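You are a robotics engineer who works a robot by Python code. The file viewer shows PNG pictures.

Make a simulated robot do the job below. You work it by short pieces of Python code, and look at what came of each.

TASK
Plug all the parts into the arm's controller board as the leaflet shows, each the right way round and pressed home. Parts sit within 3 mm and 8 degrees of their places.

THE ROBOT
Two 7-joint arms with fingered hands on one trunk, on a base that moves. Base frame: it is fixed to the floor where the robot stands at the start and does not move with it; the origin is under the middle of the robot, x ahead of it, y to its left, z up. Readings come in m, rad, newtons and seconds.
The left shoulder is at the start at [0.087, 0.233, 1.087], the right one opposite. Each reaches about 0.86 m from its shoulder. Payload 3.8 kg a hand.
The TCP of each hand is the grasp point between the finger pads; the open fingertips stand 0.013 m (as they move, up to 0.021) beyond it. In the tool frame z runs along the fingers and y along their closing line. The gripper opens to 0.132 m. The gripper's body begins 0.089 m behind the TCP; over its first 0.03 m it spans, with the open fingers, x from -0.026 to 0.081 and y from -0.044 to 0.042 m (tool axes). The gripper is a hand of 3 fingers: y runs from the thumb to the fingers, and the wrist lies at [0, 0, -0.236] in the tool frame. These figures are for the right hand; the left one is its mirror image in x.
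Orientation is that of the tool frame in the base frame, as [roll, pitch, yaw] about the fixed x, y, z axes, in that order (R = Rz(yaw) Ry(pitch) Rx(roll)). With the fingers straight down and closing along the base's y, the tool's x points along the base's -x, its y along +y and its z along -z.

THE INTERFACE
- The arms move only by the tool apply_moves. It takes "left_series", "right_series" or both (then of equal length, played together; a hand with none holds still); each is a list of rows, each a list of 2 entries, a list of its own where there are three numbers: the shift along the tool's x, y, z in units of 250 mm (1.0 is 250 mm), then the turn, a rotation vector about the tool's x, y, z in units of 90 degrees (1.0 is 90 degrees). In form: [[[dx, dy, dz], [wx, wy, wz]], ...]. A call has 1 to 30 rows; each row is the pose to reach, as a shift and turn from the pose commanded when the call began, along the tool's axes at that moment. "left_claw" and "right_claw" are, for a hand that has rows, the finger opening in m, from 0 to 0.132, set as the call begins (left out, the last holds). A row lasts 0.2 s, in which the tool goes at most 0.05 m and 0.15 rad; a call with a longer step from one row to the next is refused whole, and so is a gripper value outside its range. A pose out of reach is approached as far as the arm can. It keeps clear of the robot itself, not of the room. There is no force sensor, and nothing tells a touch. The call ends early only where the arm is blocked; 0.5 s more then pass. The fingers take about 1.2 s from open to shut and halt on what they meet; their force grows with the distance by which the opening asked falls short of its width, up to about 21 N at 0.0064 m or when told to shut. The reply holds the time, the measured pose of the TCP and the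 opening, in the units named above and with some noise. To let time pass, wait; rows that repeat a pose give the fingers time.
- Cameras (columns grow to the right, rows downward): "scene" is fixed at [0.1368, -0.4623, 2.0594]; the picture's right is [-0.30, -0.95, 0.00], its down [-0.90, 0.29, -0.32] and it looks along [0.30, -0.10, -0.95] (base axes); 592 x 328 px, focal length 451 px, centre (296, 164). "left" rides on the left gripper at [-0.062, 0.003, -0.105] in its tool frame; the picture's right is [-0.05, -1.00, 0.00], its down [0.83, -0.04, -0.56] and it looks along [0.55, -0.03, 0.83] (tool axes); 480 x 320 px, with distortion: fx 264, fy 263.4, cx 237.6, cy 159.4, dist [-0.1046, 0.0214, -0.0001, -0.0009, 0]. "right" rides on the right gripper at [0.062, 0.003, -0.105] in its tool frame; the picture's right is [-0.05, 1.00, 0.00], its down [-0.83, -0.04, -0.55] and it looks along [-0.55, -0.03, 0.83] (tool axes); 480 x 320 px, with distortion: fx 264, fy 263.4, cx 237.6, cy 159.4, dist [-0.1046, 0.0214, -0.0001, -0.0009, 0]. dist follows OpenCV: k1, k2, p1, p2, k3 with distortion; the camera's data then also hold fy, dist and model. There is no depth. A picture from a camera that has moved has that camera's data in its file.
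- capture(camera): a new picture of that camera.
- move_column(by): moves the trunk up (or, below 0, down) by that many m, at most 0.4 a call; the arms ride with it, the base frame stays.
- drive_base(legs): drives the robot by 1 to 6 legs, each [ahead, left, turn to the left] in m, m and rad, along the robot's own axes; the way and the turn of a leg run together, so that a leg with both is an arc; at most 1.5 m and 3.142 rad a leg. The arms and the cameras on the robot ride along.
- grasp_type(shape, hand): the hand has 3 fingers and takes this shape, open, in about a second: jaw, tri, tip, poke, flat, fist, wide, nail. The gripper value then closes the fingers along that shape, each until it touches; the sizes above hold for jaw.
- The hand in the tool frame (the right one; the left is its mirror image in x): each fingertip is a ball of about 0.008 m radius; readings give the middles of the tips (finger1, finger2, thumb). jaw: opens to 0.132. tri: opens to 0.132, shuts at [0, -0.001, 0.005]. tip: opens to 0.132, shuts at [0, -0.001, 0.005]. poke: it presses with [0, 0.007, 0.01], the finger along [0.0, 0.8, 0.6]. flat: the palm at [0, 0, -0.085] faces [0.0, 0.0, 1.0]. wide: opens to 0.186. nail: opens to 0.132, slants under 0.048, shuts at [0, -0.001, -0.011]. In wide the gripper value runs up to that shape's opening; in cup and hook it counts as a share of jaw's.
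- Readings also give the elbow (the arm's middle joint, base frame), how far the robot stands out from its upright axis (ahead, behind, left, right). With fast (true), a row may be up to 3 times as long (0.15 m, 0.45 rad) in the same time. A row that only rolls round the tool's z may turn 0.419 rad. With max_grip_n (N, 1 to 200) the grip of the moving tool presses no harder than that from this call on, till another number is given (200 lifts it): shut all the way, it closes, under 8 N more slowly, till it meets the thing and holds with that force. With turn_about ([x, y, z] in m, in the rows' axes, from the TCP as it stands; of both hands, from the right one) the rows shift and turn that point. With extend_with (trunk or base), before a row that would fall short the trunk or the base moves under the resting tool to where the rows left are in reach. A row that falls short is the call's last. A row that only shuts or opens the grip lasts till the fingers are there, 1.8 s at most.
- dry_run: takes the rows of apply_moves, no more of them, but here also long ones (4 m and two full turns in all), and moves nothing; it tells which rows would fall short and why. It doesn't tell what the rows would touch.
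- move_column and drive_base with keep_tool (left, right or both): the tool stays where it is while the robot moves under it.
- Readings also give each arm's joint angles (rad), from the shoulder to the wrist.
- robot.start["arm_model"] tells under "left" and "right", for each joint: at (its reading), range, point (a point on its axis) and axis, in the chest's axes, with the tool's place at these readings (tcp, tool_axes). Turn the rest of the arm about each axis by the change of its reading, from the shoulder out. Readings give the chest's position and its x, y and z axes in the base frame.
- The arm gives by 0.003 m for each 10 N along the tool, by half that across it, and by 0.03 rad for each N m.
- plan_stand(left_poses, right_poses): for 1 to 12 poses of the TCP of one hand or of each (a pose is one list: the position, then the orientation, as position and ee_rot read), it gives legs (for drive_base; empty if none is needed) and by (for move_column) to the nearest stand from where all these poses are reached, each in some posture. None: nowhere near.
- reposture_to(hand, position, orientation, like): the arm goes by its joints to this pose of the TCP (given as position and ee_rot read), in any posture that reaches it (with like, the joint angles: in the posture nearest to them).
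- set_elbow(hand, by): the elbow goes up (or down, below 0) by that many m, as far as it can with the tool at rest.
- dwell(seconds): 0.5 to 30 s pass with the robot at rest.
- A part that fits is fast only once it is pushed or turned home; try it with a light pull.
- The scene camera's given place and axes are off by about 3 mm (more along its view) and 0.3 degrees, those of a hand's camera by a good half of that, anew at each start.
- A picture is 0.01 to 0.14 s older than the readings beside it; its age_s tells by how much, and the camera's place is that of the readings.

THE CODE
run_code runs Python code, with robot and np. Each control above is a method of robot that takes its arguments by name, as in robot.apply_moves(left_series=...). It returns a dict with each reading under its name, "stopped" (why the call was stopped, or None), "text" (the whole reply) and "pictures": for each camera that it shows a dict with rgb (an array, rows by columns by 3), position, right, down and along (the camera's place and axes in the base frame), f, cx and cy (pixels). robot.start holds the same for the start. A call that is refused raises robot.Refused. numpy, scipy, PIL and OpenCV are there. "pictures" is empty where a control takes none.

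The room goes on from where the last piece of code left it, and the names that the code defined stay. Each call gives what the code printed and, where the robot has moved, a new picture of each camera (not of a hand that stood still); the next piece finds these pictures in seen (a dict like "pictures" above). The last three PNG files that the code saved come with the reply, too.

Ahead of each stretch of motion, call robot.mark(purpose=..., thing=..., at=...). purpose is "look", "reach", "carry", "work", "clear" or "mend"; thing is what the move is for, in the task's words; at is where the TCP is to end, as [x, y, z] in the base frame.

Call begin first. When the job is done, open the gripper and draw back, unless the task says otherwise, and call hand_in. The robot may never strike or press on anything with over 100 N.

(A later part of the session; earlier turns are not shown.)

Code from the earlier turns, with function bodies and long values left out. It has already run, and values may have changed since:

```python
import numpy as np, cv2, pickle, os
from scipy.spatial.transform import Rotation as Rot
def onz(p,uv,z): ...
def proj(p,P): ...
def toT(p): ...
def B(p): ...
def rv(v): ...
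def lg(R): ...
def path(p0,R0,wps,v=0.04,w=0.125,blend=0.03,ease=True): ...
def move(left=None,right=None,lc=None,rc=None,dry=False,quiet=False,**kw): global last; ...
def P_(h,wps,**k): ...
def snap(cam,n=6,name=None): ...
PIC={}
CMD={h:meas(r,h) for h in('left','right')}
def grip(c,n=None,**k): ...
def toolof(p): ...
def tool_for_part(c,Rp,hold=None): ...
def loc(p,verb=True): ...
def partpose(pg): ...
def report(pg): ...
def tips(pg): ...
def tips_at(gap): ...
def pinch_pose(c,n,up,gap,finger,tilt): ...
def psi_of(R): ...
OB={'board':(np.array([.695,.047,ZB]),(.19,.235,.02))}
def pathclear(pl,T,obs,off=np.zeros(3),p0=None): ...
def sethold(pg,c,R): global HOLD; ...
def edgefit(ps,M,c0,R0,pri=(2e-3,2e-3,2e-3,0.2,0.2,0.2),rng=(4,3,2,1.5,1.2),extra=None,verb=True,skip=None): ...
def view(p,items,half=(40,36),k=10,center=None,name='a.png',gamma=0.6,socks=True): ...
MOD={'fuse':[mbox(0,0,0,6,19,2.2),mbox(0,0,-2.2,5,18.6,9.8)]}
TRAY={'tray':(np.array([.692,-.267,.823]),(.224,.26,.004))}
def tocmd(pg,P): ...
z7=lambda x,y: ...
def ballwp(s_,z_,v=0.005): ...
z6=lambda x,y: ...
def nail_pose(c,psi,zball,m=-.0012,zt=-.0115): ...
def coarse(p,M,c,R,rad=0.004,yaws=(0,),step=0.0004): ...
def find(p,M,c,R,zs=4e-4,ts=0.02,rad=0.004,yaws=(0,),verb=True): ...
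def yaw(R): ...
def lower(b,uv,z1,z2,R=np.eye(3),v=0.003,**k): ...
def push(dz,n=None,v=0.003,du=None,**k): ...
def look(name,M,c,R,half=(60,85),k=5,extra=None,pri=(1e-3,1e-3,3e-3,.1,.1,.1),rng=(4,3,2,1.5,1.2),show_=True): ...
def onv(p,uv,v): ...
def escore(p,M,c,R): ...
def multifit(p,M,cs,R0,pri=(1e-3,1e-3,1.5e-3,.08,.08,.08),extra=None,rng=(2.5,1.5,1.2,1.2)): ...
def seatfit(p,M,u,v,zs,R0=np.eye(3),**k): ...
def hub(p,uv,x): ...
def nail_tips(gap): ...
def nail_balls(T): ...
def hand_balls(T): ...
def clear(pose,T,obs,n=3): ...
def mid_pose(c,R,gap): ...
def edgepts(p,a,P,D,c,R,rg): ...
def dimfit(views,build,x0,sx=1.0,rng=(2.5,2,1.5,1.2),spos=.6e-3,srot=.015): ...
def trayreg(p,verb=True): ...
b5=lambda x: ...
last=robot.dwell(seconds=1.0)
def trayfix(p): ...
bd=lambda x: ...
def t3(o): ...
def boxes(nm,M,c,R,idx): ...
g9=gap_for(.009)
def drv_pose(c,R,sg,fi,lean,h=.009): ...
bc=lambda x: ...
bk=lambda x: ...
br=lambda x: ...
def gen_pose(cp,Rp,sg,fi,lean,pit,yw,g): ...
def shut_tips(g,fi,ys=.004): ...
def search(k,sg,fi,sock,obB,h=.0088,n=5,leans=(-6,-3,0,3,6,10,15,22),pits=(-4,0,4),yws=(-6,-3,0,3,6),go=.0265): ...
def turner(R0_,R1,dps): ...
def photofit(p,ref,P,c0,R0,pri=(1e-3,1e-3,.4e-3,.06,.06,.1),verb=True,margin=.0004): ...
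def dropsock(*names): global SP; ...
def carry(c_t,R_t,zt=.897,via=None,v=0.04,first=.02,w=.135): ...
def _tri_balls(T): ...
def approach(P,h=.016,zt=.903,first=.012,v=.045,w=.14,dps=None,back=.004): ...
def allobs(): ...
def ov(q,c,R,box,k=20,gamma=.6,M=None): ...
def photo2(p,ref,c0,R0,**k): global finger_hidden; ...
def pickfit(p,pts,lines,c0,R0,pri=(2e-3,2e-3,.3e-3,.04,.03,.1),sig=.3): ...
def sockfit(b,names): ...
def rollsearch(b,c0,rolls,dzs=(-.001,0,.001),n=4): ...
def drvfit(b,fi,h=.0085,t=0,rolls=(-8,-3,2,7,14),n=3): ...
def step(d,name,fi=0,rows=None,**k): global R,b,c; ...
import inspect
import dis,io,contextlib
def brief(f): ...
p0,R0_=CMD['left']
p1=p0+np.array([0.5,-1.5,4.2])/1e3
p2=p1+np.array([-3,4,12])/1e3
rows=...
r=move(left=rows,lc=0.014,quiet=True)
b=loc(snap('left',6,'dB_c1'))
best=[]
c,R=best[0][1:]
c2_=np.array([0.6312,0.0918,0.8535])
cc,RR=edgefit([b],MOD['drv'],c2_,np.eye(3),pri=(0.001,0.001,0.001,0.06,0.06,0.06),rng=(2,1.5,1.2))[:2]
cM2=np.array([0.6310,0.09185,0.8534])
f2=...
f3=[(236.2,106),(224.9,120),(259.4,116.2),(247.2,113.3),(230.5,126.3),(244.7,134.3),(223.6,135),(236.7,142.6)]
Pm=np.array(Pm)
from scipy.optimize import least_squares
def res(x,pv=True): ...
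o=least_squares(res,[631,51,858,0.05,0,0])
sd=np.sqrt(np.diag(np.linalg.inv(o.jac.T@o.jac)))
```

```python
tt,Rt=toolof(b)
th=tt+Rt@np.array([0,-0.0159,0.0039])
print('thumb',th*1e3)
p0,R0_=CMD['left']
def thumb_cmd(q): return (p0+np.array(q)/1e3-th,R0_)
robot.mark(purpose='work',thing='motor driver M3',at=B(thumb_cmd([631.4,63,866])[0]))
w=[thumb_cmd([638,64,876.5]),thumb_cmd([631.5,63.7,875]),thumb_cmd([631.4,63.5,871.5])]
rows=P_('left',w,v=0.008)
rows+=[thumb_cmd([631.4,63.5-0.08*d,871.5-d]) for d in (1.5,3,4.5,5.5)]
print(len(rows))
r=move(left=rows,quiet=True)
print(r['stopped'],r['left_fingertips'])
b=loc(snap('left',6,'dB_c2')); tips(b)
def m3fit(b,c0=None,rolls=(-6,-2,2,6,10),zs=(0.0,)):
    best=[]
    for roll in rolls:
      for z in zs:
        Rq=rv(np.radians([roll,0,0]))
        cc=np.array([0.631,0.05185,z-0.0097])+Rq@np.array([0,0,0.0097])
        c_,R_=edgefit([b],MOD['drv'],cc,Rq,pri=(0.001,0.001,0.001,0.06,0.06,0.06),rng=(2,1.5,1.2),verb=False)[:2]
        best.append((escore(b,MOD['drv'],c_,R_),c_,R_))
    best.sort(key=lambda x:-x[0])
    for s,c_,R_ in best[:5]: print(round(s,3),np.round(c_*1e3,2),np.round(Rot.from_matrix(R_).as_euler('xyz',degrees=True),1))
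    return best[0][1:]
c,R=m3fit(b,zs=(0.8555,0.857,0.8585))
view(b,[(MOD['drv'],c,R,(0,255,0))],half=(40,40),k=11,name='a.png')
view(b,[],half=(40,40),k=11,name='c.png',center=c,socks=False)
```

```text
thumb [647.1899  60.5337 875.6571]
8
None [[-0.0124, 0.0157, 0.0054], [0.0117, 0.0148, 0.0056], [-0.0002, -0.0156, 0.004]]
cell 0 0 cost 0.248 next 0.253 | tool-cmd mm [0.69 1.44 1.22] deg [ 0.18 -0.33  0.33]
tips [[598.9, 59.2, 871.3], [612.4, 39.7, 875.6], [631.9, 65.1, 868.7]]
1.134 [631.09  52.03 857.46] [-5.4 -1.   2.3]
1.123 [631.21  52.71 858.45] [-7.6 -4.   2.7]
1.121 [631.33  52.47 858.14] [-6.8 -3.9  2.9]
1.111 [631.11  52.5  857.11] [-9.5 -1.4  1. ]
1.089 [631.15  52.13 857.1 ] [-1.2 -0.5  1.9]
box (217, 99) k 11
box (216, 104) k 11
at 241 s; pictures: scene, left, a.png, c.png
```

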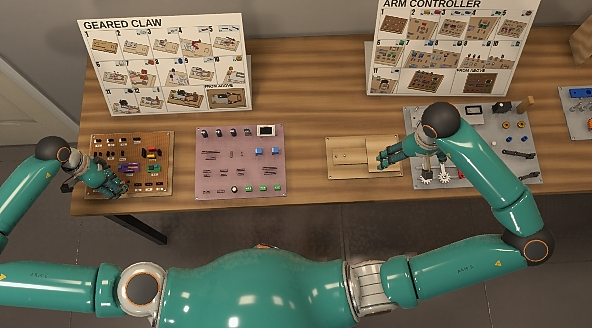

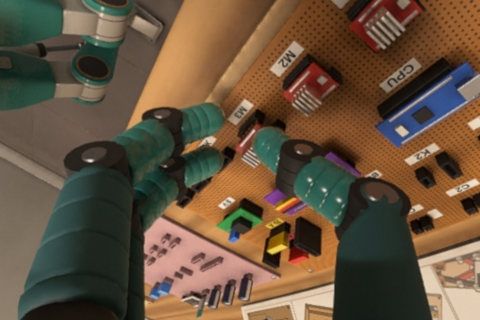

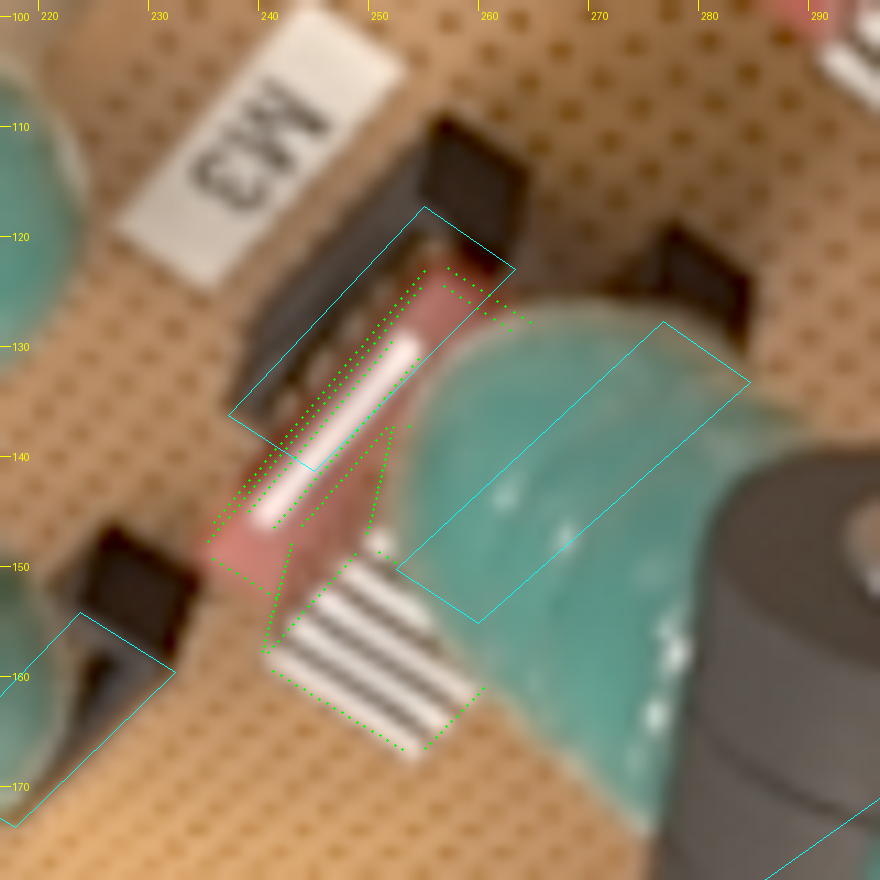

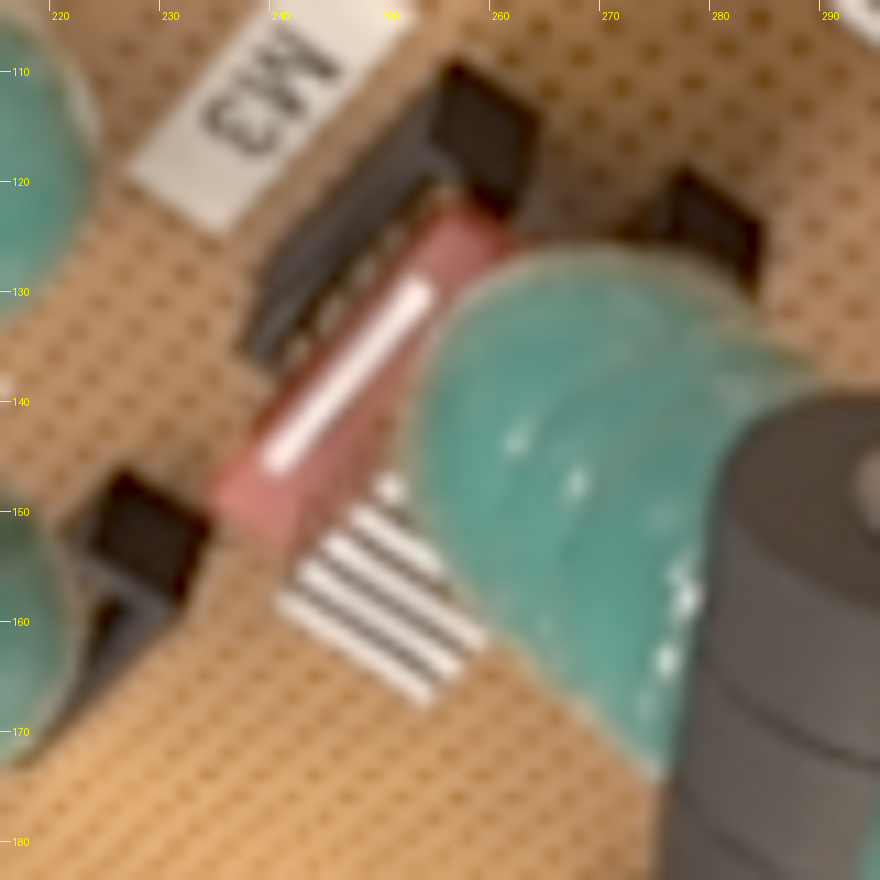

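```python
robot.mark(purpose='work',thing='motor driver M3',at=B(thumb_cmd([631,52,872.6])[0]))
w=[thumb_cmd([631.8,65,870]),thumb_cmd([631.5,64,878.5]),thumb_cmd([631.2,57,880.5]),thumb_cmd([631.1,53.2,879.5]),thumb_cmd([631.0,53.0,877])]
rows=w
rows+=[thumb_cmd([631.0-0.05*d,53.0-0.13*min(d,9),877-d]) for d in (2,4,6,8,10)]
r=move(left=rows,quiet=True)
print(r['stopped'],r['left_fingertips'])
b=loc(snap('left',6,'dB_c3')); tips(b)
c,R=m3fit(b,zs=(0.8535,0.855,0.8565),rolls=(-5,0,5))
view(b,[(MOD['drv'],c,R,(0,255,0))],half=(40,40),k=11,name='a.png')
view(b,[],half=(40,40),k=11,name='c.png',center=c,socks=False)
```

```text
None [[-0.0124, 0.0157, 0.0054], [0.0117, 0.0148, 0.0056], [0.0, -0.0132, 0.0032]]
cell 0 0 cost 0.228 next 0.257 | tool-cmd mm [3.09 1.41 5.36] deg [ 0.31 -0.89  0.41]
tips [[600.4, 47.9, 876.2], [614.0, 28.5, 880.6], [631.6, 52.7, 875.3]]
0.707 [631.12  52.71 854.8 ] [-3.2  3.4 -3.3]
0.703 [630.74  52.36 853.5 ] [-6.8  1.9  0.7]
0.689 [630.96  52.64 854.69] [2.5 0.7 1.7]
0.683 [630.83  52.   853.57] [ 6.3 -0.5 -0.6]
0.682 [630.8   50.98 855.03] [ 0.2  3.6 -3.4]
box (230, 76) k 11
box (229, 80) k 11
at 243 s; pictures: scene, left, a.png, c.png
```

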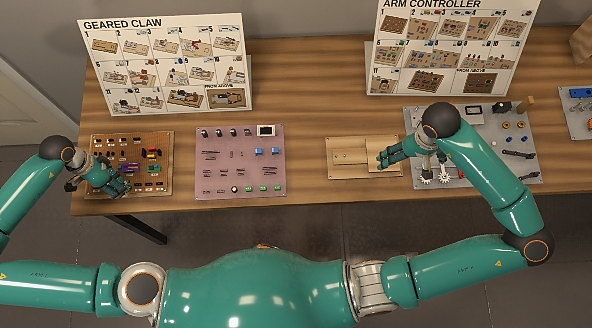

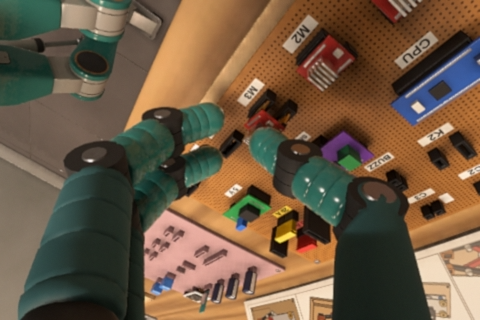

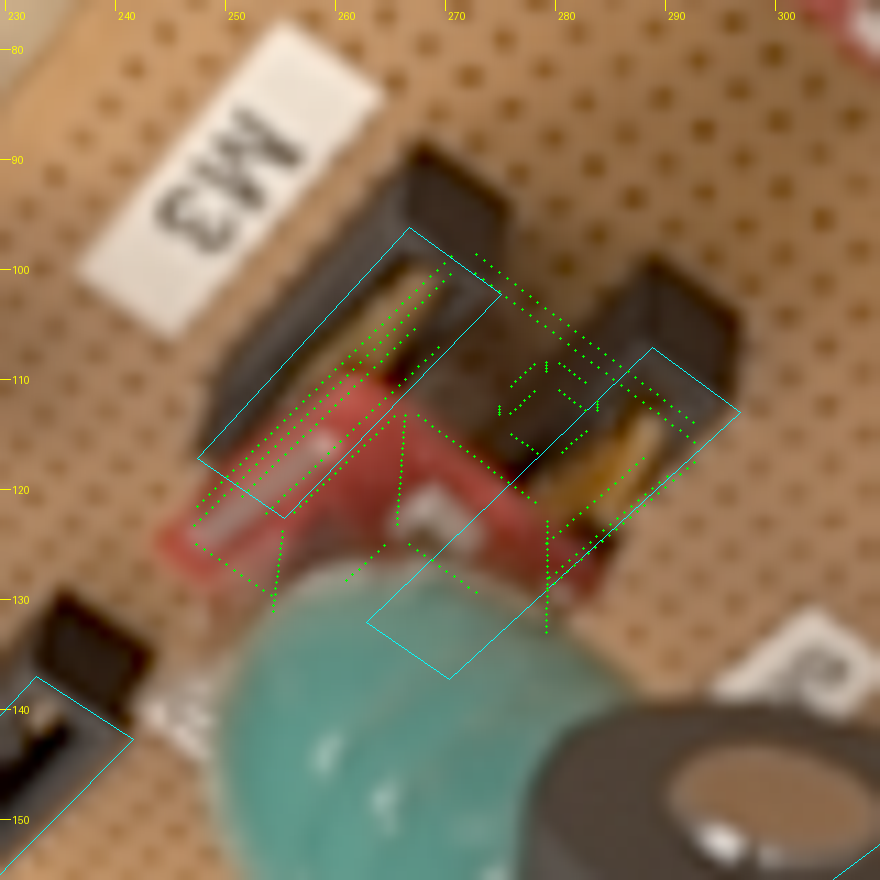

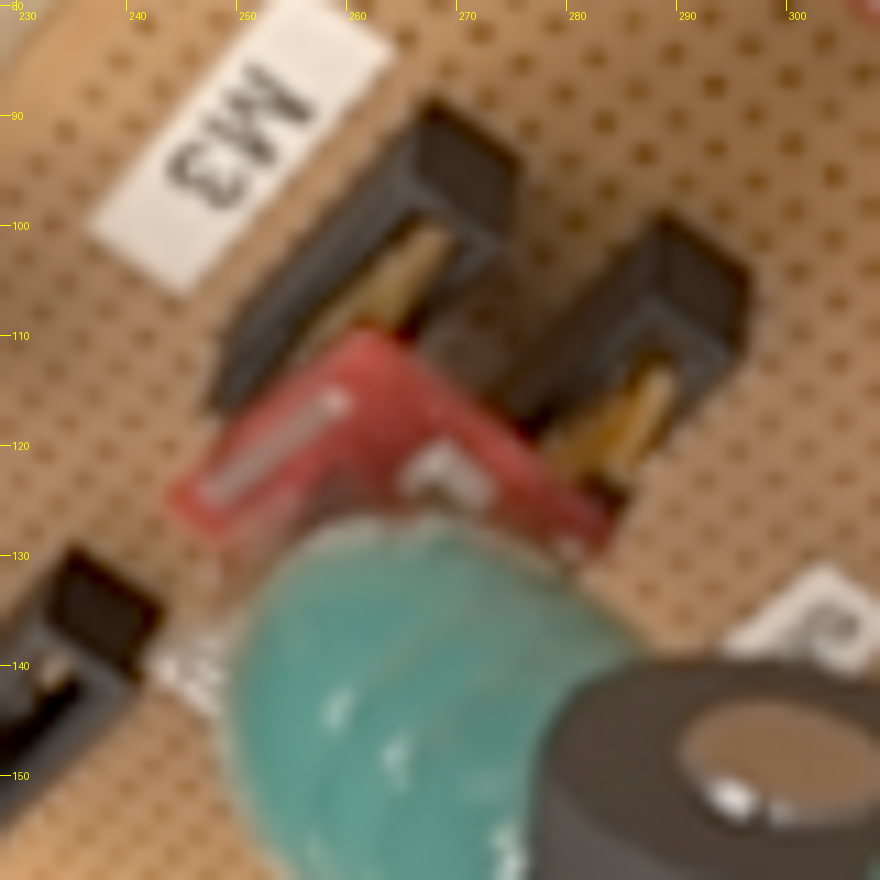

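```python
def tips_of(P,g): 
    return np.round((P[0]+tips_at(g)@P[1].T)*1e3,1).tolist()
gp9=g9
cp=np.array([0.631,0.0503,0.868])
for n_ in ([0,1,0],[0,-1,0]):
    P=pinch_pose(cp,np.array(n_,float),np.array([0,0,1.]),gp9,0,12)
    print(n_,round(psi_of(P[1]),1),tips_of(P,gp9), np.round(P[1][:,2],2))
P=pinch_pose(cp,np.array([0,1.,0]),np.array([0,0,1.]),gp9,0,np.radians(12))
print(round(psi_of(P[1]),1),tips_of(P,gp9), np.round(P[1][:,2],2))
print(last.get('left_joints'), [k for k in last])
for k in ('dB0','dB1'): TRAY.pop(k,None)
print({k:[np.round(x*1e3,1) for x in OB[k][:2]] for k in ['servo','servoT','servoH','m20','m21','5V','5Vi','5Vt','X10']})
```

```text
[0, 1, 0] 122.9 [[631.0, 61.1, 868.0], [611.4, 47.7, 871.3], [631.0, 39.5, 868.0]] [-0.21  0.06 -0.98]
[0, -1, 0] -57.1 [[631.0, 39.5, 868.0], [650.6, 52.9, 871.3], [631.0, 61.1, 868.0]] [ 0.21 -0.06 -0.98]
124.0 [[631.0, 61.1, 868.0], [611.1, 47.7, 867.3], [631.0, 39.5, 868.0]] [-0.    0.06 -1.  ]
None ['stopped', 'text', 'time_s', 'left_position', 'left_ee_rot', 'left_opening', 'left_shape', 'left_fingertips', 'left_joint angles', 'left_elbow', 'right_position', 'right_ee_rot', 'right_opening', 'right_shape', 'right_fingertips', 'right_joint angles', 'right_elbow', "left joints allow a turn about the tool's z of", 'trunk travel left (down, up)', 'robot x, y, heading', 'stands out', 'chest position', 'chest axes', 'pictures']
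Traceback (most recent call last):
  File "code203", line 12, in <module>
    print({k:[np.round(x*1e3,1) for x in OB[k][:2]] for k in ['servo','servoT','servoH','m20','m21','5V','5Vi','5Vt','X10']})
                       ~^~~~
TypeError: can't multiply sequence by non-int of type 'float'
at 243 s; pictures: none, as the robot has not moved
```

```python
print(OB['servo'],OB['servoT'],OB['m21'])
def vp(c,R,fi=0,lean=8,n=(0,1,0),off=(0,-0.0013,0.0102),g=None):
    return pinch_pose(np.array(c)+R@np.array(off),R@np.array(n,float),R[:,2],g9 if g is None else g,fi,lean)
Pseat=vp([0.631,0.05185,0.8534],np.eye(3))
print(tips_of(Pseat,g9),clear(Pseat,shut_tips(g9,0),OB))
P22=vp([0.631,0.0478,0.8575],rv(np.radians([15,0,0])))
print(tips_of(P22,g9),clear(P22,shut_tips(g9,0),OB),clear(P22,tips_at(0.033),OB))
p0c,R0c=CMD['left']
Ph=(P22[0]+np.array([0,0,0.022]),P22[1])
rows=[(p0c+np.array([1,1.5,5])/1e3,R0c),(p0c+np.array([1,2,11])/1e3,R0c)]
pl=path(rows[-1][0],R0c,[(rows[-1][0]+np.array([0,1,10])/1e3,R0c),Ph],v=0.02,w=0.14)
print(len(pl)); 
move(left=rows+pl,dry=True)
print(last['left_joint angles'],last["left joints allow a turn about the tool's z of"])
```

```text
(array([0.6772, 0.0431, 0.8541]), array([0.025, 0.06 , 0.012])) (array([0.6772, 0.0656, 0.8627]), array([0.0105, 0.0075, 0.009 ])) (array([0.631 , 0.09  , 0.8638]), array([0.009 , 0.009 , 0.0102]), array([[1., 0., 0.],
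       [0., 1., 0.],
       [0., 0., 1.]]))
[[631.0, 61.3, 863.6], [611.2, 47.9, 865.6], [631.0, 39.8, 863.6]] [(2.8, 'M30', 'th'), (2.9, 'M31', 'f1'), (9.5, 'X10', 'th')]
[[631.0, 54.3, 869.8], [611.2, 40.9, 868.2], [631.0, 33.5, 864.2]] [(5.7, 'M30', 'th'), (6.1, 'X10', 'th'), (8.4, 'M31', 'th')] [(1.7, 'X10', 'th'), (8.3, 'M30', 'th'), (8.7, 'board', 'th')]
13
15 rows; every row is in reach
left fingertips at the last pose, as now bent (base frame): [[0.621, -0.106, 0.894], [0.598, -0.114, 0.893], [0.619, -0.136, 0.886]]
[2.094, 1.991, -1.745, 2.063, -1.107, 1.304, 0.956] [3.84, -1.92]
at 243 s; pictures: scene
```

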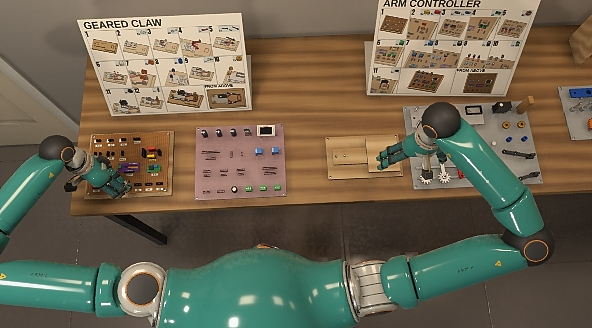

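```python
P12=vp([0.631,0.0495,0.858],rv(np.radians([12,0,0])))
Ph=(P12[0]+np.array([0,0,0.018]),P12[1])
rows=[(p0c+np.array([1,1.5,5])/1e3,R0c),(p0c+np.array([1,2,11])/1e3,R0c)]
pl=path(rows[-1][0],R0c,[(rows[-1][0]+np.array([2,1,10])/1e3,R0c),Ph],v=0.02,w=0.14)
print(pathclear(pl,tips_at(0.031),{**OB,'hs':(np.array([0.631,0.047,0.870]),np.array([0.016,0.022,0.02]))},p0=rows[-1]) if 1 else 0)
robot.mark(purpose='mend',thing='motor driver M3',at=B(Ph[0]))
r=move(left=rows+pl,quiet=True)
b=loc(snap('left',6,'dB_c4')); tips(b)
c,R=m3fit(b,zs=(0.857,0.8585),rolls=(0,6,12,18,24))
view(b,[(MOD['drv'],c,R,(0,255,0))],half=(40,40),k=11,name='a.png')
view(b,[],half=(40,40),k=11,name='c.png',center=c,socks=False)
```

```text
((-0.3, 'hs', 'th'), (3.3, 'hs', 'th'))
cell 0 0 cost 0.171 next 0.213 | tool-cmd mm [ 0.3  -0.05 -1.52] deg [0.28 0.08 0.03]
tips [[627.3, 63.1, 888.4], [607.8, 48.9, 887.0], [634.8, 31.0, 879.2]]
0.804 [631.06  48.95 858.36] [19.9  0.1  1.9]
0.745 [630.74  49.13 855.92] [15.4 -4.1  0.9]
0.738 [631.09  49.83 859.49] [11.1  3.7 -0.8]
0.73 [631.13  48.63 858.27] [25.9  0.7  0.4]
0.717 [631.04  49.92 858.4 ] [ 5.9 -4.1 -0.7]
box (211, 68) k 11
box (209, 70) k 11
at 247 s; pictures: scene, left, a.png, c.png
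```

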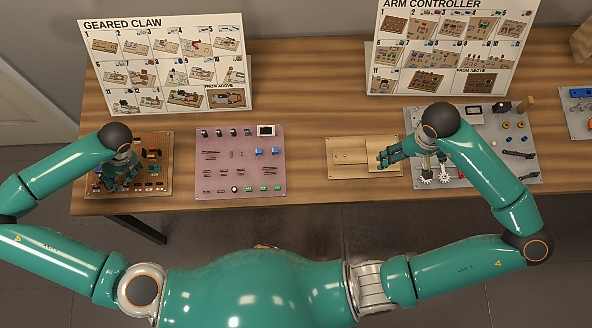

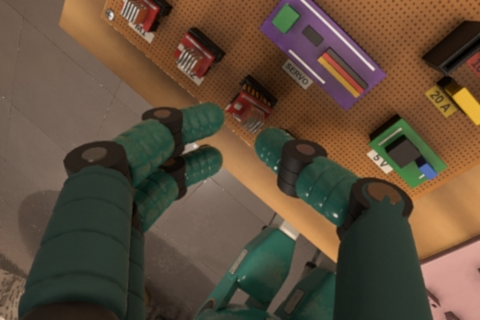

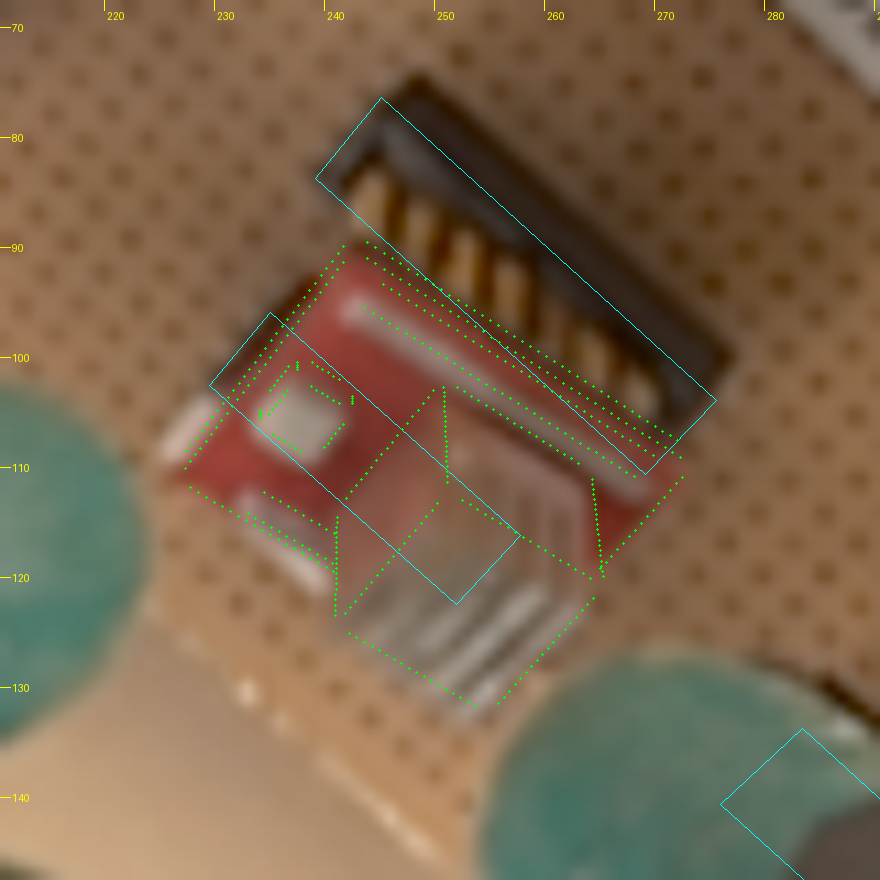

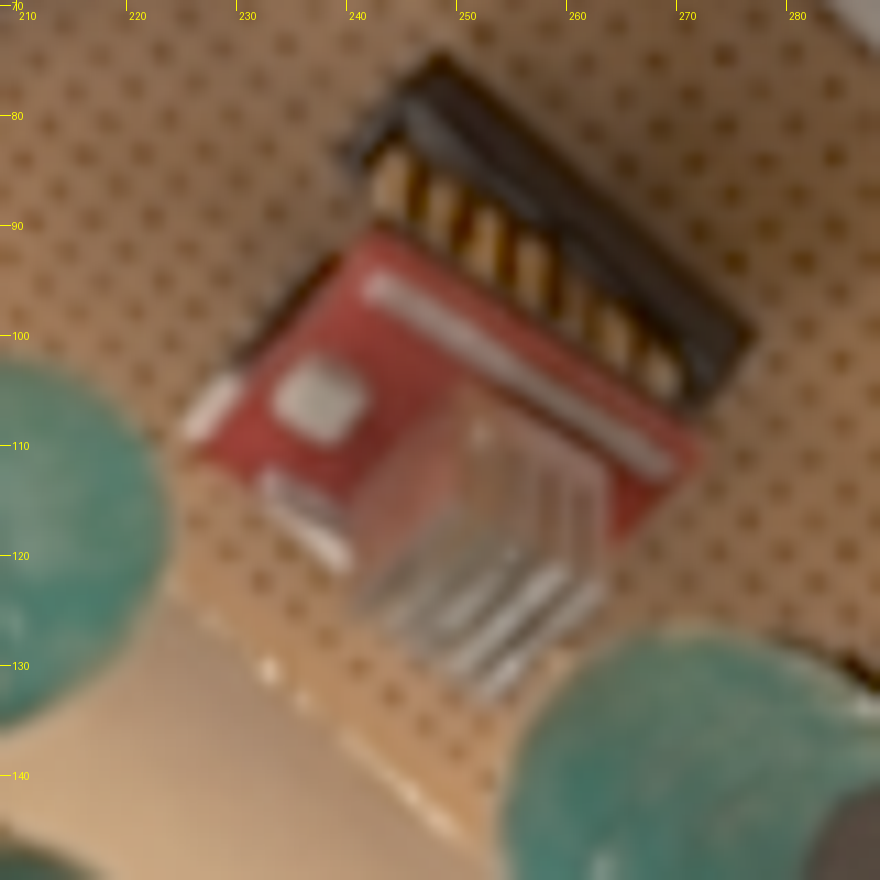

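```python
FE={'s+':(-6.4,6.2,0.3),'s-':(-6.4,-6.2,0.3),'l+':(6.35,8.5,0.3),'l-':(6.35,-8.5,0.3),'pot':(-0.1,7.7,2.3),'h+-':(-4.2,2.6,10.2),'h++':(4.2,2.6,10.2),'h--':(-4.2,-5.7,10.2),'h-+':(4.2,-5.7,10.2)}
def featfit(b,obs,x0,pin=(631,51.85,0.4,0.7),FE=FE,depth=-9.0):
    Pm=np.array([FE[k] for k in obs])/1e3; f=np.array(list(obs.values()),float)
    def res(x):
        R=rv(x[3:]); q=proj(b,x[:3]/1e3+Pm@R.T); uv=q[0] if isinstance(q,tuple) else q
        pn=x[:3]+R@np.array([0,0,depth])
        return np.r_[(np.array(uv)[:,:2]-f).ravel()/0.4,(pn[0]-pin[0])/pin[2],(pn[1]-pin[1])/pin[3],x[4]/0.05,x[5]/0.04]
    o=least_squares(res,x0); sd=np.sqrt(np.diag(np.linalg.inv(o.jac.T@o.jac)))
    print(np.round(o.x[:3],2),np.round(np.degrees(o.x[3:]),1),'res',np.round(o.fun,1),'sd',np.round(sd[:3],2),np.round(np.degrees(sd[3:]),1))
    return o.x[:3]/1e3,rv(o.x[3:])
c,R=featfit(b,{'l+':(242.5,95.7),'l-':(268.3,112),'s+':(233,113.3),'pot':(237.6,106.4),'h-+':(262,124),'h--':(252.7,132.8),'h++':(250.5,116.3),'h+-':(241.7,124.3)},[631,49,859,0.35,0,0])
view(b,[(MOD['drv'],c,R,(0,255,0))],half=(40,40),k=11,name='a.png')
sockfit(b,['M3'])
print(b['position'])
for q in [(6.35,8.9,-10.7),(6.35,-8.9,-10.7)]: print(np.round(c*1e3+R@np.array(q),1))
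```

```text
[629.9   49.09 857.17] [23.2 -4.6 -1.2] res [ 3.   0.2  0.3 -1.   0.2 -0.2 -0.2  0.9  1.7 -1.6 -0.2 -0.2 -0.8 -1.4 -3.5  3.3 -0.9  1.1 -1.6 -0.5] sd [0.33 0.12 0.77] [1.  1.  0.7]
box (210, 68) k 11
['M3'] [-0.43  0.13 -0.  ]
[0.6913 0.0523 0.9905]
[637.1  61.2 851.3]
[637.1  44.9 844.3]
at 247 s; pictures: a.png
```

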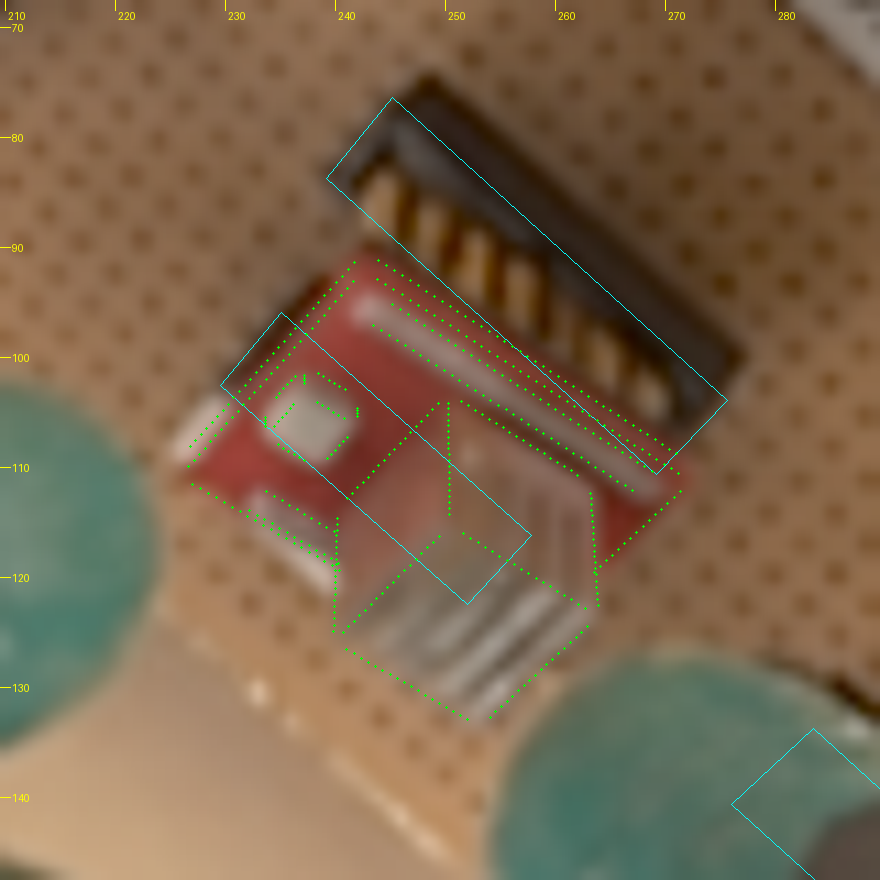

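```python
cN,RN=np.array([0.6302,0.0491,0.8575]),rv(np.radians([23,-3,0]))
for lean in (4,8,14):
    Pg=vp(cN,RN,lean=lean,off=(0,-0.0015,0.0088))
    print(lean,tips_of(Pg,g9),clear(Pg,shut_tips(g9,0),OB),clear(Pg,tips_at(0.028),OB),clear(Pg,tips_at(0.028),boxes('d',MOD['drv'],cN,RN,[0,1,2]),n=4))
print([ (k,np.round(OB[k][0]*1e3,1),np.round(OB[k][1]*1e3,1)) for k in ['5V','5Vi','5Vt']])
```

```text
4 [[629.7, 54.2, 869.2], [609.9, 41.9, 863.5], [629.9, 34.4, 860.8]] [(2.5, 'M30', 'th'), (5.0, 'M31', 'th'), (5.0, 'X10', 'th')] [(1.5, 'X10', 'th'), (4.5, 'M30', 'th'), (5.5, 'board', 'th')] [(-0.0, 'd2', 'f1'), (0.9, 'd0', 'f1'), (1.1, 'd1', 'th')]
8 [[629.7, 54.2, 869.2], [609.9, 41.3, 864.8], [629.9, 34.4, 860.8]] [(2.3, 'M30', 'th'), (5.0, 'M31', 'th'), (5.0, 'X10', 'th')] [(1.4, 'X10', 'th'), (4.3, 'M30', 'th'), (5.4, 'board', 'th')] [(0.1, 'd2', 'f1'), (0.9, 'd0', 'f1'), (1.1, 'd1', 'th')]
14 [[629.7, 54.2, 869.2], [610.1, 40.5, 866.7], [629.9, 34.4, 860.8]] [(2.4, 'M30', 'th'), (5.0, 'M31', 'th'), (5.0, 'X10', 'th')] [(1.2, 'X10', 'th'), (4.1, 'M30', 'th'), (5.4, 'board', 'th')] [(0.3, 'd2', 'f1'), (1.0, 'd0', 'th'), (1.1, 'd1', 'th')]
[('5V', array([671.2, -27.9, 854.1]), array([21., 38., 12.])), ('5Vi', array([671.2, -21.9, 861.1]), array([12., 12.,  7.])), ('5Vt', array([674.2, -35.9, 864.1]), array([ 4.7,  9. , 10. ]))]
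at 247 s; pictures: none, as the robot has not moved
```

```python
Pg=vp(cN,RN,lean=8,off=(0,-0.0015,0.0090))
Pc=tocmd(b,Pg)
robot.mark(purpose='reach',thing='motor driver M3',at=B(Pg[0]))
rows=P_('left',[(Pc[0]+RN[:,2]*0.011,Pc[1]),Pc],v=0.007,w=0.09)
print(len(rows))
r=move(left=rows,quiet=True)
b=loc(snap('left',6,'dB_c5')); tips(b)
c,R=edgefit([b],MOD['drv'],cN,RN,pri=(0.001,0.001,0.001,0.06,0.06,0.06),rng=(2,1.5,1.2))[:2]
view(b,[(MOD['drv'],cN,RN,(0,255,0))],half=(40,40),k=11,name='a.png')
tt,Rt=toolof(b); print('rel',np.round(((tt+tips_at(0.031)@Rt.T)-cN)@RN*1e3,1).tolist())
```

```text
5
cell 0 0 cost 0.180 next 0.194 | tool-cmd mm [ 0.02 -0.44 -1.81] deg [ 0.14 -0.01  0.03]
tips [[625.2, 59.8, 871.9], [605.9, 46.3, 867.0], [633.2, 29.9, 857.4]]
fit [630.11  48.89 857.92] rpy [20.5 -3.5 -0.4] | n 247 med 0.16 sd [0.21 0.1  0.49] [0.6 0.6 0.4]
box (202, 78) k 11
rel [[-3.9, 14.2, 9.7], [-23.7, 0.9, 11.7], [3.3, -18.2, 8.1]]
at 248 s; pictures: scene, left, a.png
```

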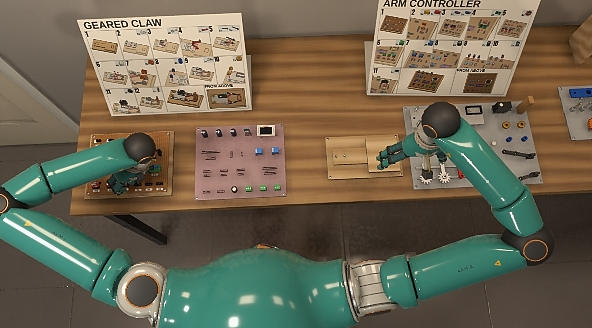

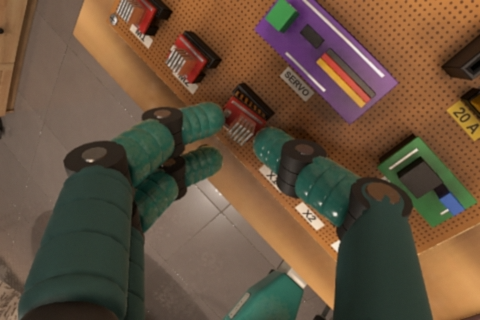

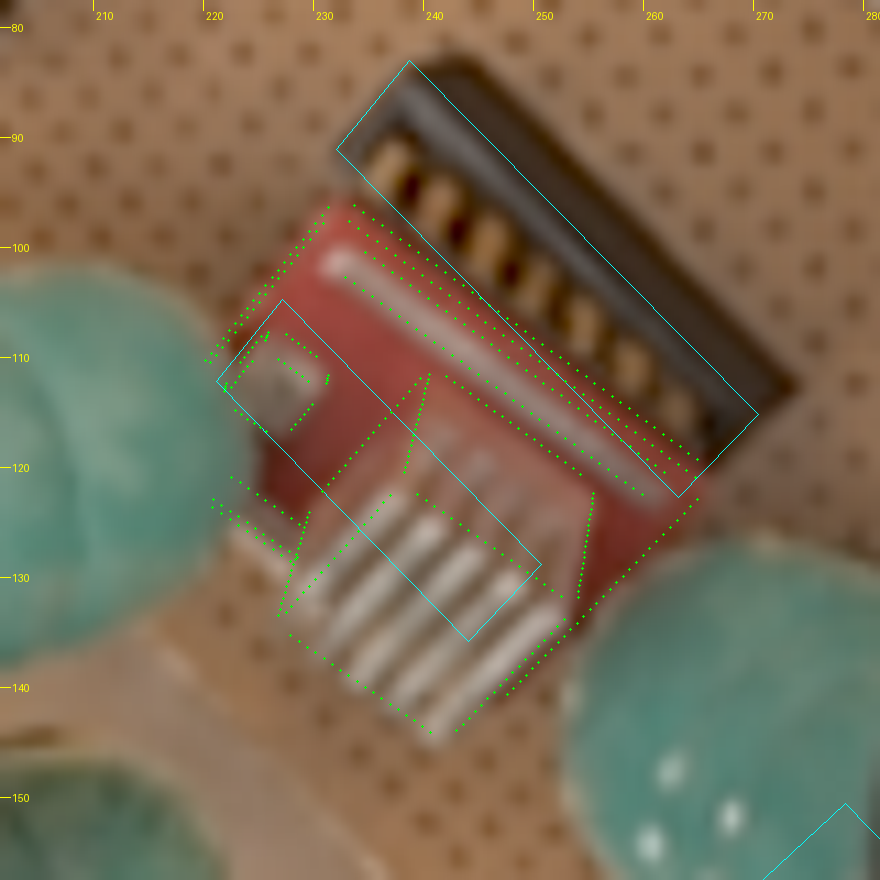

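```python
r=grip(0.0,8)
b=loc(snap('left',6,'dB_c6')); T_=tips(b)
c,R=edgefit([b],MOD['drv'],c,R,pri=(0.001,0.001,0.001,0.06,0.06,0.06),rng=(2,1.5,1.2))[:2]
view(b,[(MOD['drv'],c,R,(0,255,0))],half=(40,40),k=11,name='a.png')
print('rel',np.round((T_-c)@R*1e3,1).tolist())
```

```text
t 249.2 stopped None chest [0.1852, -0.3913, 1.0759]
left T [0.6226 0.0411 0.8696] err mm [-1.7  1.2 -0.2] rot err deg [0.07 0.01 0.07] open 0.0048 q [2.187, 1.578, -1.805, 2.265, -1.585, 1.689, 0.15]
tips [[-0.0126, 0.0136, 0.0055], [0.0119, 0.0064, 0.0051], [0.0, -0.0119, 0.0035]]
cell 0 1 cost 0.172 next 0.173 | tool-cmd mm [-0.07  1.88 -1.49] deg [ 0.1  -0.    0.02]
tips [[626.5, 60.8, 871.3], [610.4, 42.3, 864.2], [630.6, 34.8, 860.4]]
fit [630.32  48.59 857.34] rpy [20.6 -3.4 -0.8] | n 173 med 0.17 sd [0.29 0.17 0.7 ] [0.9 0.8 0.6]
box (207, 82) k 11
rel [[-3.2, 16.4, 9.0], [-19.4, -3.3, 9.9], [0.6, -11.9, 7.6]]
at 249 s; pictures: scene, left, a.png
```

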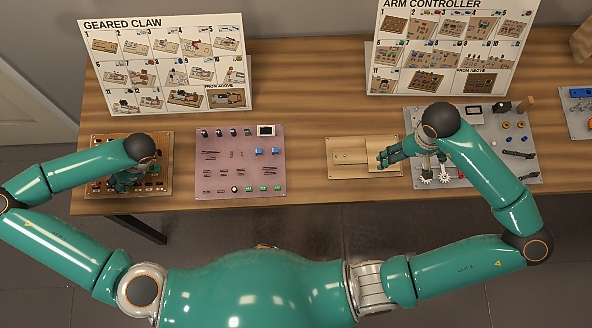

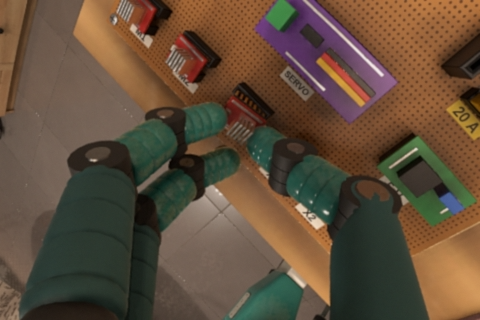

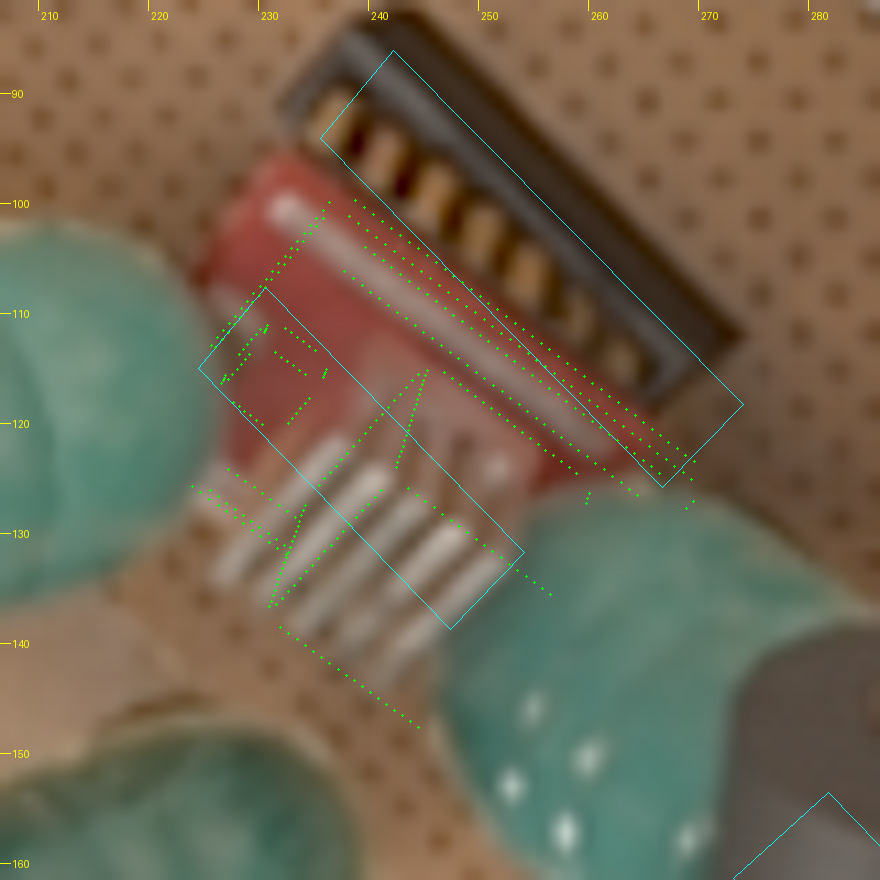

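```python
import re
_loc=loc
def loc(p,verb=True,force=None):
    s=io.StringIO()
    with contextlib.redirect_stdout(s): q=_loc(p)
    m=re.match(r'cell (-?\d) (-?\d) cost ([\d.]+) next ([\d.]+)',s.getvalue())
    i,j,a,n=int(m[1]),int(m[2]),float(m[3]),float(m[4])
    if (i or j) and (n-a<0.03 or force):
        q=dict(q); q['position']=q['position']-np.array([i,j,0])*0.00254
        tt,Rt=toolof(q)
        if verb: print('cell',i,j,a,n,'-> kept 0 0 | tool-cmd',np.round((tt-q['cmd'][0])*1e3,2))
    elif verb: print(s.getvalue().strip())
    return q
b=loc(PIC['dB_c6']); T_=tips(b)
c,R=edgefit([b],MOD['drv'],np.array([0.6301,0.0492,0.8579]),rv(np.radians([19,-3.5,0])),pri=(0.001,0.001,0.001,0.06,0.06,0.06),rng=(2,1.5,1.2))[:2]
view(b,[(MOD['drv'],c,R,(0,255,0))],half=(40,40),k=11,name='a.png')
print('rel',np.round((T_-c)@R*1e3,1).tolist())
```

```text
cell 0 1 0.172 0.173 -> kept 0 0 | tool-cmd [-0.07 -0.66 -1.49]
tips [[626.5, 58.3, 871.3], [610.4, 39.8, 864.2], [630.6, 32.3, 860.4]]
fit [630.13  48.91 857.97] rpy [20.1 -3.7 -0.4] | n 212 med 0.16 sd [0.24 0.14 0.58] [0.7 0.7 0.5]
box (202, 78) k 11
rel [[-2.8, 13.4, 9.5], [-19.3, -6.1, 10.2], [0.7, -14.8, 7.9]]
at 249 s; pictures: a.png
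```

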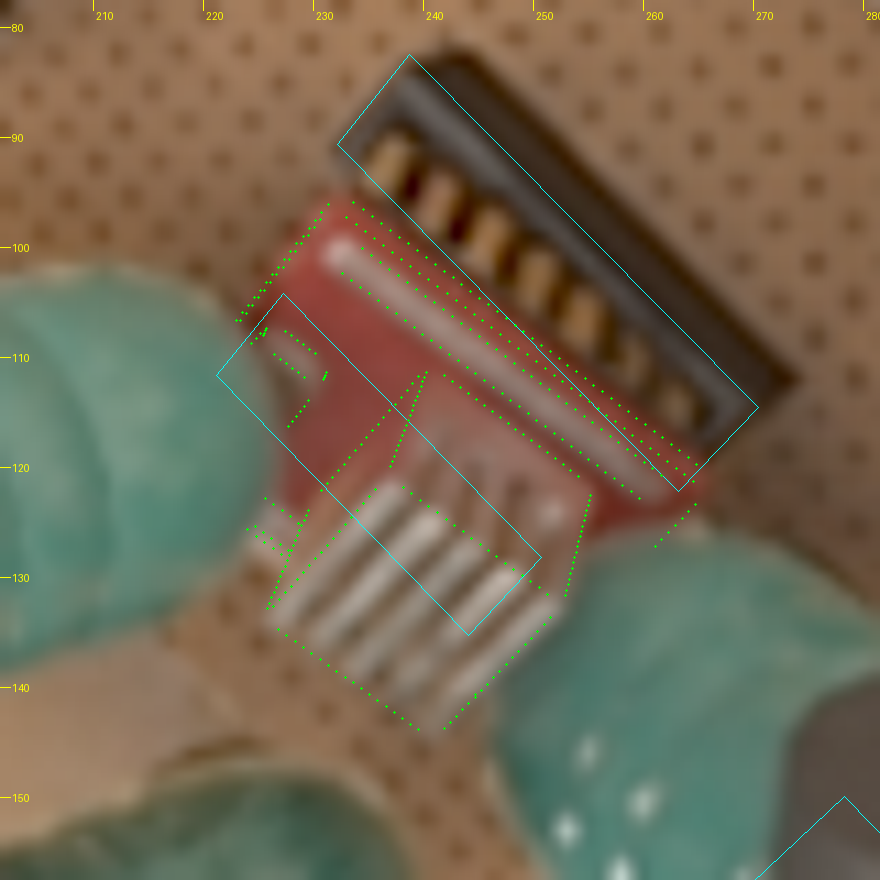

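```python
def rot_about(P,pt,Q,shift=(0,0,0)):
    return (np.array(pt)+Q@(P[0]-np.array(pt))+np.array(shift,float),Q@P[1])
tt,Rt=toolof(b)
offc=CMD['left'][0]-tt
P1=rot_about(CMD['left'],T_[2]+offc,rv(np.radians([3.2,0,0])),(0,0,0.0003))
r=move(left=[P1,P1,P1],lc=0.0,max_grip_n=11,quiet=True); print(r['left_fingertips'],r['left_opening'])
b=loc(snap('left',6,'dB_c7')); T_=tips(b)
c,R=edgefit([b],MOD['drv'],c,R,pri=(0.001,0.001,0.001,0.06,0.06,0.06),rng=(2,1.5,1.2))[:2]
view(b,[(MOD['drv'],c,R,(0,255,0))],half=(40,40),k=11,name='a.png')
print('rel',np.round((T_-c)@R*1e3,1).tolist())
```

```text
[[-0.0118, 0.0103, 0.0048], [0.012, 0.0047, 0.0035], [0.0001, -0.0092, 0.0041]] 0.0042
cell 0 0 cost 0.133 next 0.140 | tool-cmd mm [ 0.18 -0.55 -1.43] deg [-0.16 -0.12 -0.02]
tips [[628.0, 54.7, 872.0], [611.6, 37.6, 865.6], [629.2, 34.5, 861.4]]
fit [630.17  49.45 858.21] rpy [23.8 -1.8 -3. ] | n 142 med 0.12 sd [0.29 0.23 0.74] [1.6 0.9 0.8]
box (203, 78) k 11
rel [[-2.0, 10.3, 10.6], [-17.7, -8.5, 12.4], [-0.1, -12.5, 9.0]]
at 251 s; pictures: scene, a.png
```

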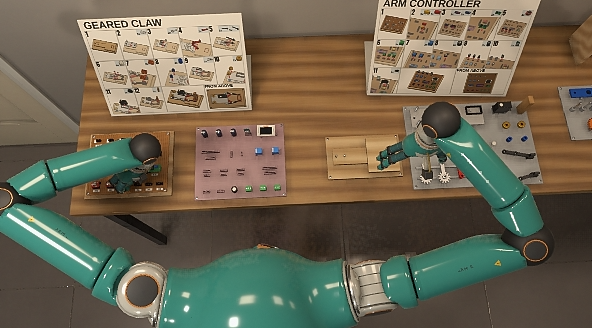

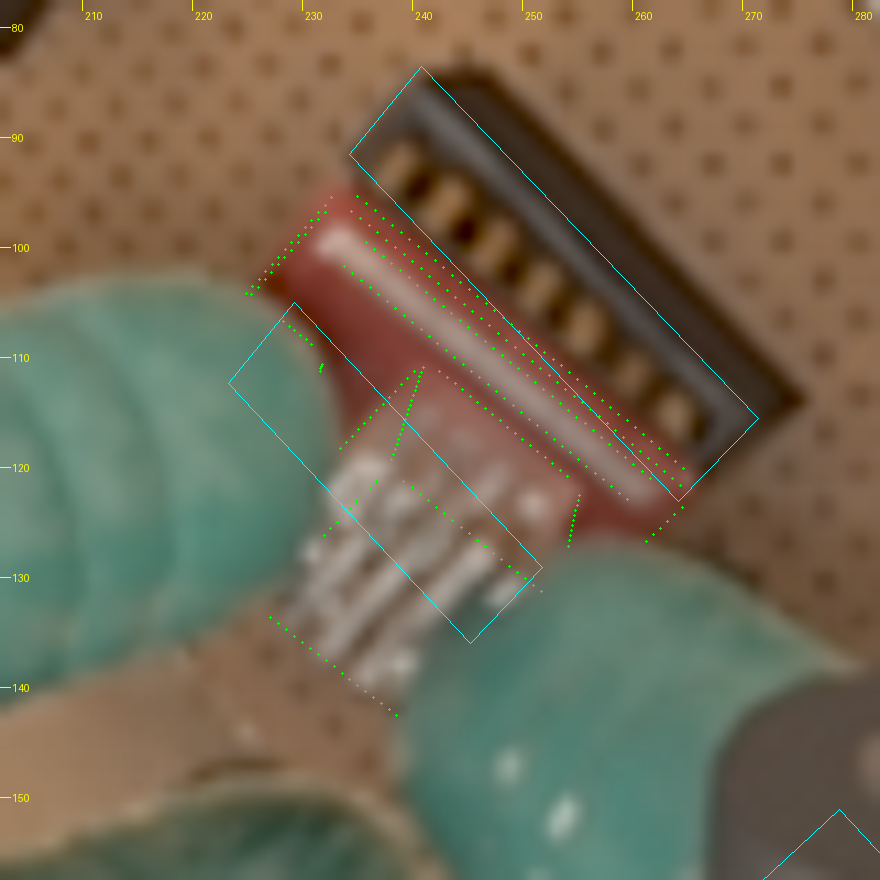

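```python
c,R=np.array([0.63015,0.0493,0.8582]),rv(np.radians([22.5,-2.3,-1.5]))
sethold(b,c,R)
q=np.array([0,0.0088,-0.0107])
A0=c+R@q; A1=np.array([0.631,0.05185+0.0088,0.8522])
print(A0*1e3)
rows=[]
for s in (0.15,0.35,0.6,0.82,1.0):
    Rs_=rv(lg(R)*(1-s)); A=A0+(A1-A0)*min(1,s*1.5)
    rows.append(tocmd(b,tool_for_part(A-Rs_@q,Rs_)))
robot.mark(purpose='mend',thing='motor driver M3',at=B(rows[-1][0]))
r=move(left=rows,quiet=True); print(r['left_fingertips'],r['left_opening'])
b=loc(snap('left',6,'dB_c8')); T_=tips(b)
c,R=partpose(b); report(b)
c,R=edgefit([b],MOD['drv'],c,R,pri=(0.001,0.001,0.001,0.06,0.06,0.06),rng=(2,1.5,1.2))[:2]
view(b,[(MOD['drv'],c,R,(0,255,0))],half=(40,40),k=11,name='a.png')
view(b,[],half=(40,40),k=11,name='c.png',center=c,socks=False)
print('rel',np.round((T_-c)@R*1e3,1).tolist())
```

```text
[630.7787  61.5149 851.6937]
[[-0.0118, 0.0103, 0.0048], [0.0127, 0.0033, 0.0039], [0.0005, -0.008, 0.0027]] 0.0023
cell 0 0 cost 0.106 next 0.135 | tool-cmd mm [-0.19  0.44 -1.68] deg [ 0.28 -0.23  0.35]
tips [[628.7, 63.1, 873.6], [613.0, 43.0, 874.1], [629.5, 41.0, 872.9]]
part [630.63  52.98 862.7 ] [ 0.4 -0.1  0.3]
fit [630.69  53.43 862.25] rpy [ 3.8 -2.3 -1.4] | n 168 med 0.17 sd [0.29 0.15 0.69] [1.  1.3 0.7]
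box (200, 75) k 11
box (199, 78) k 11
rel [[-1.8, 10.3, 10.7], [-17.0, -10.0, 13.2], [-0.5, -11.8, 11.5]]
at 252 s; pictures: scene, left, a.png, c.png
```

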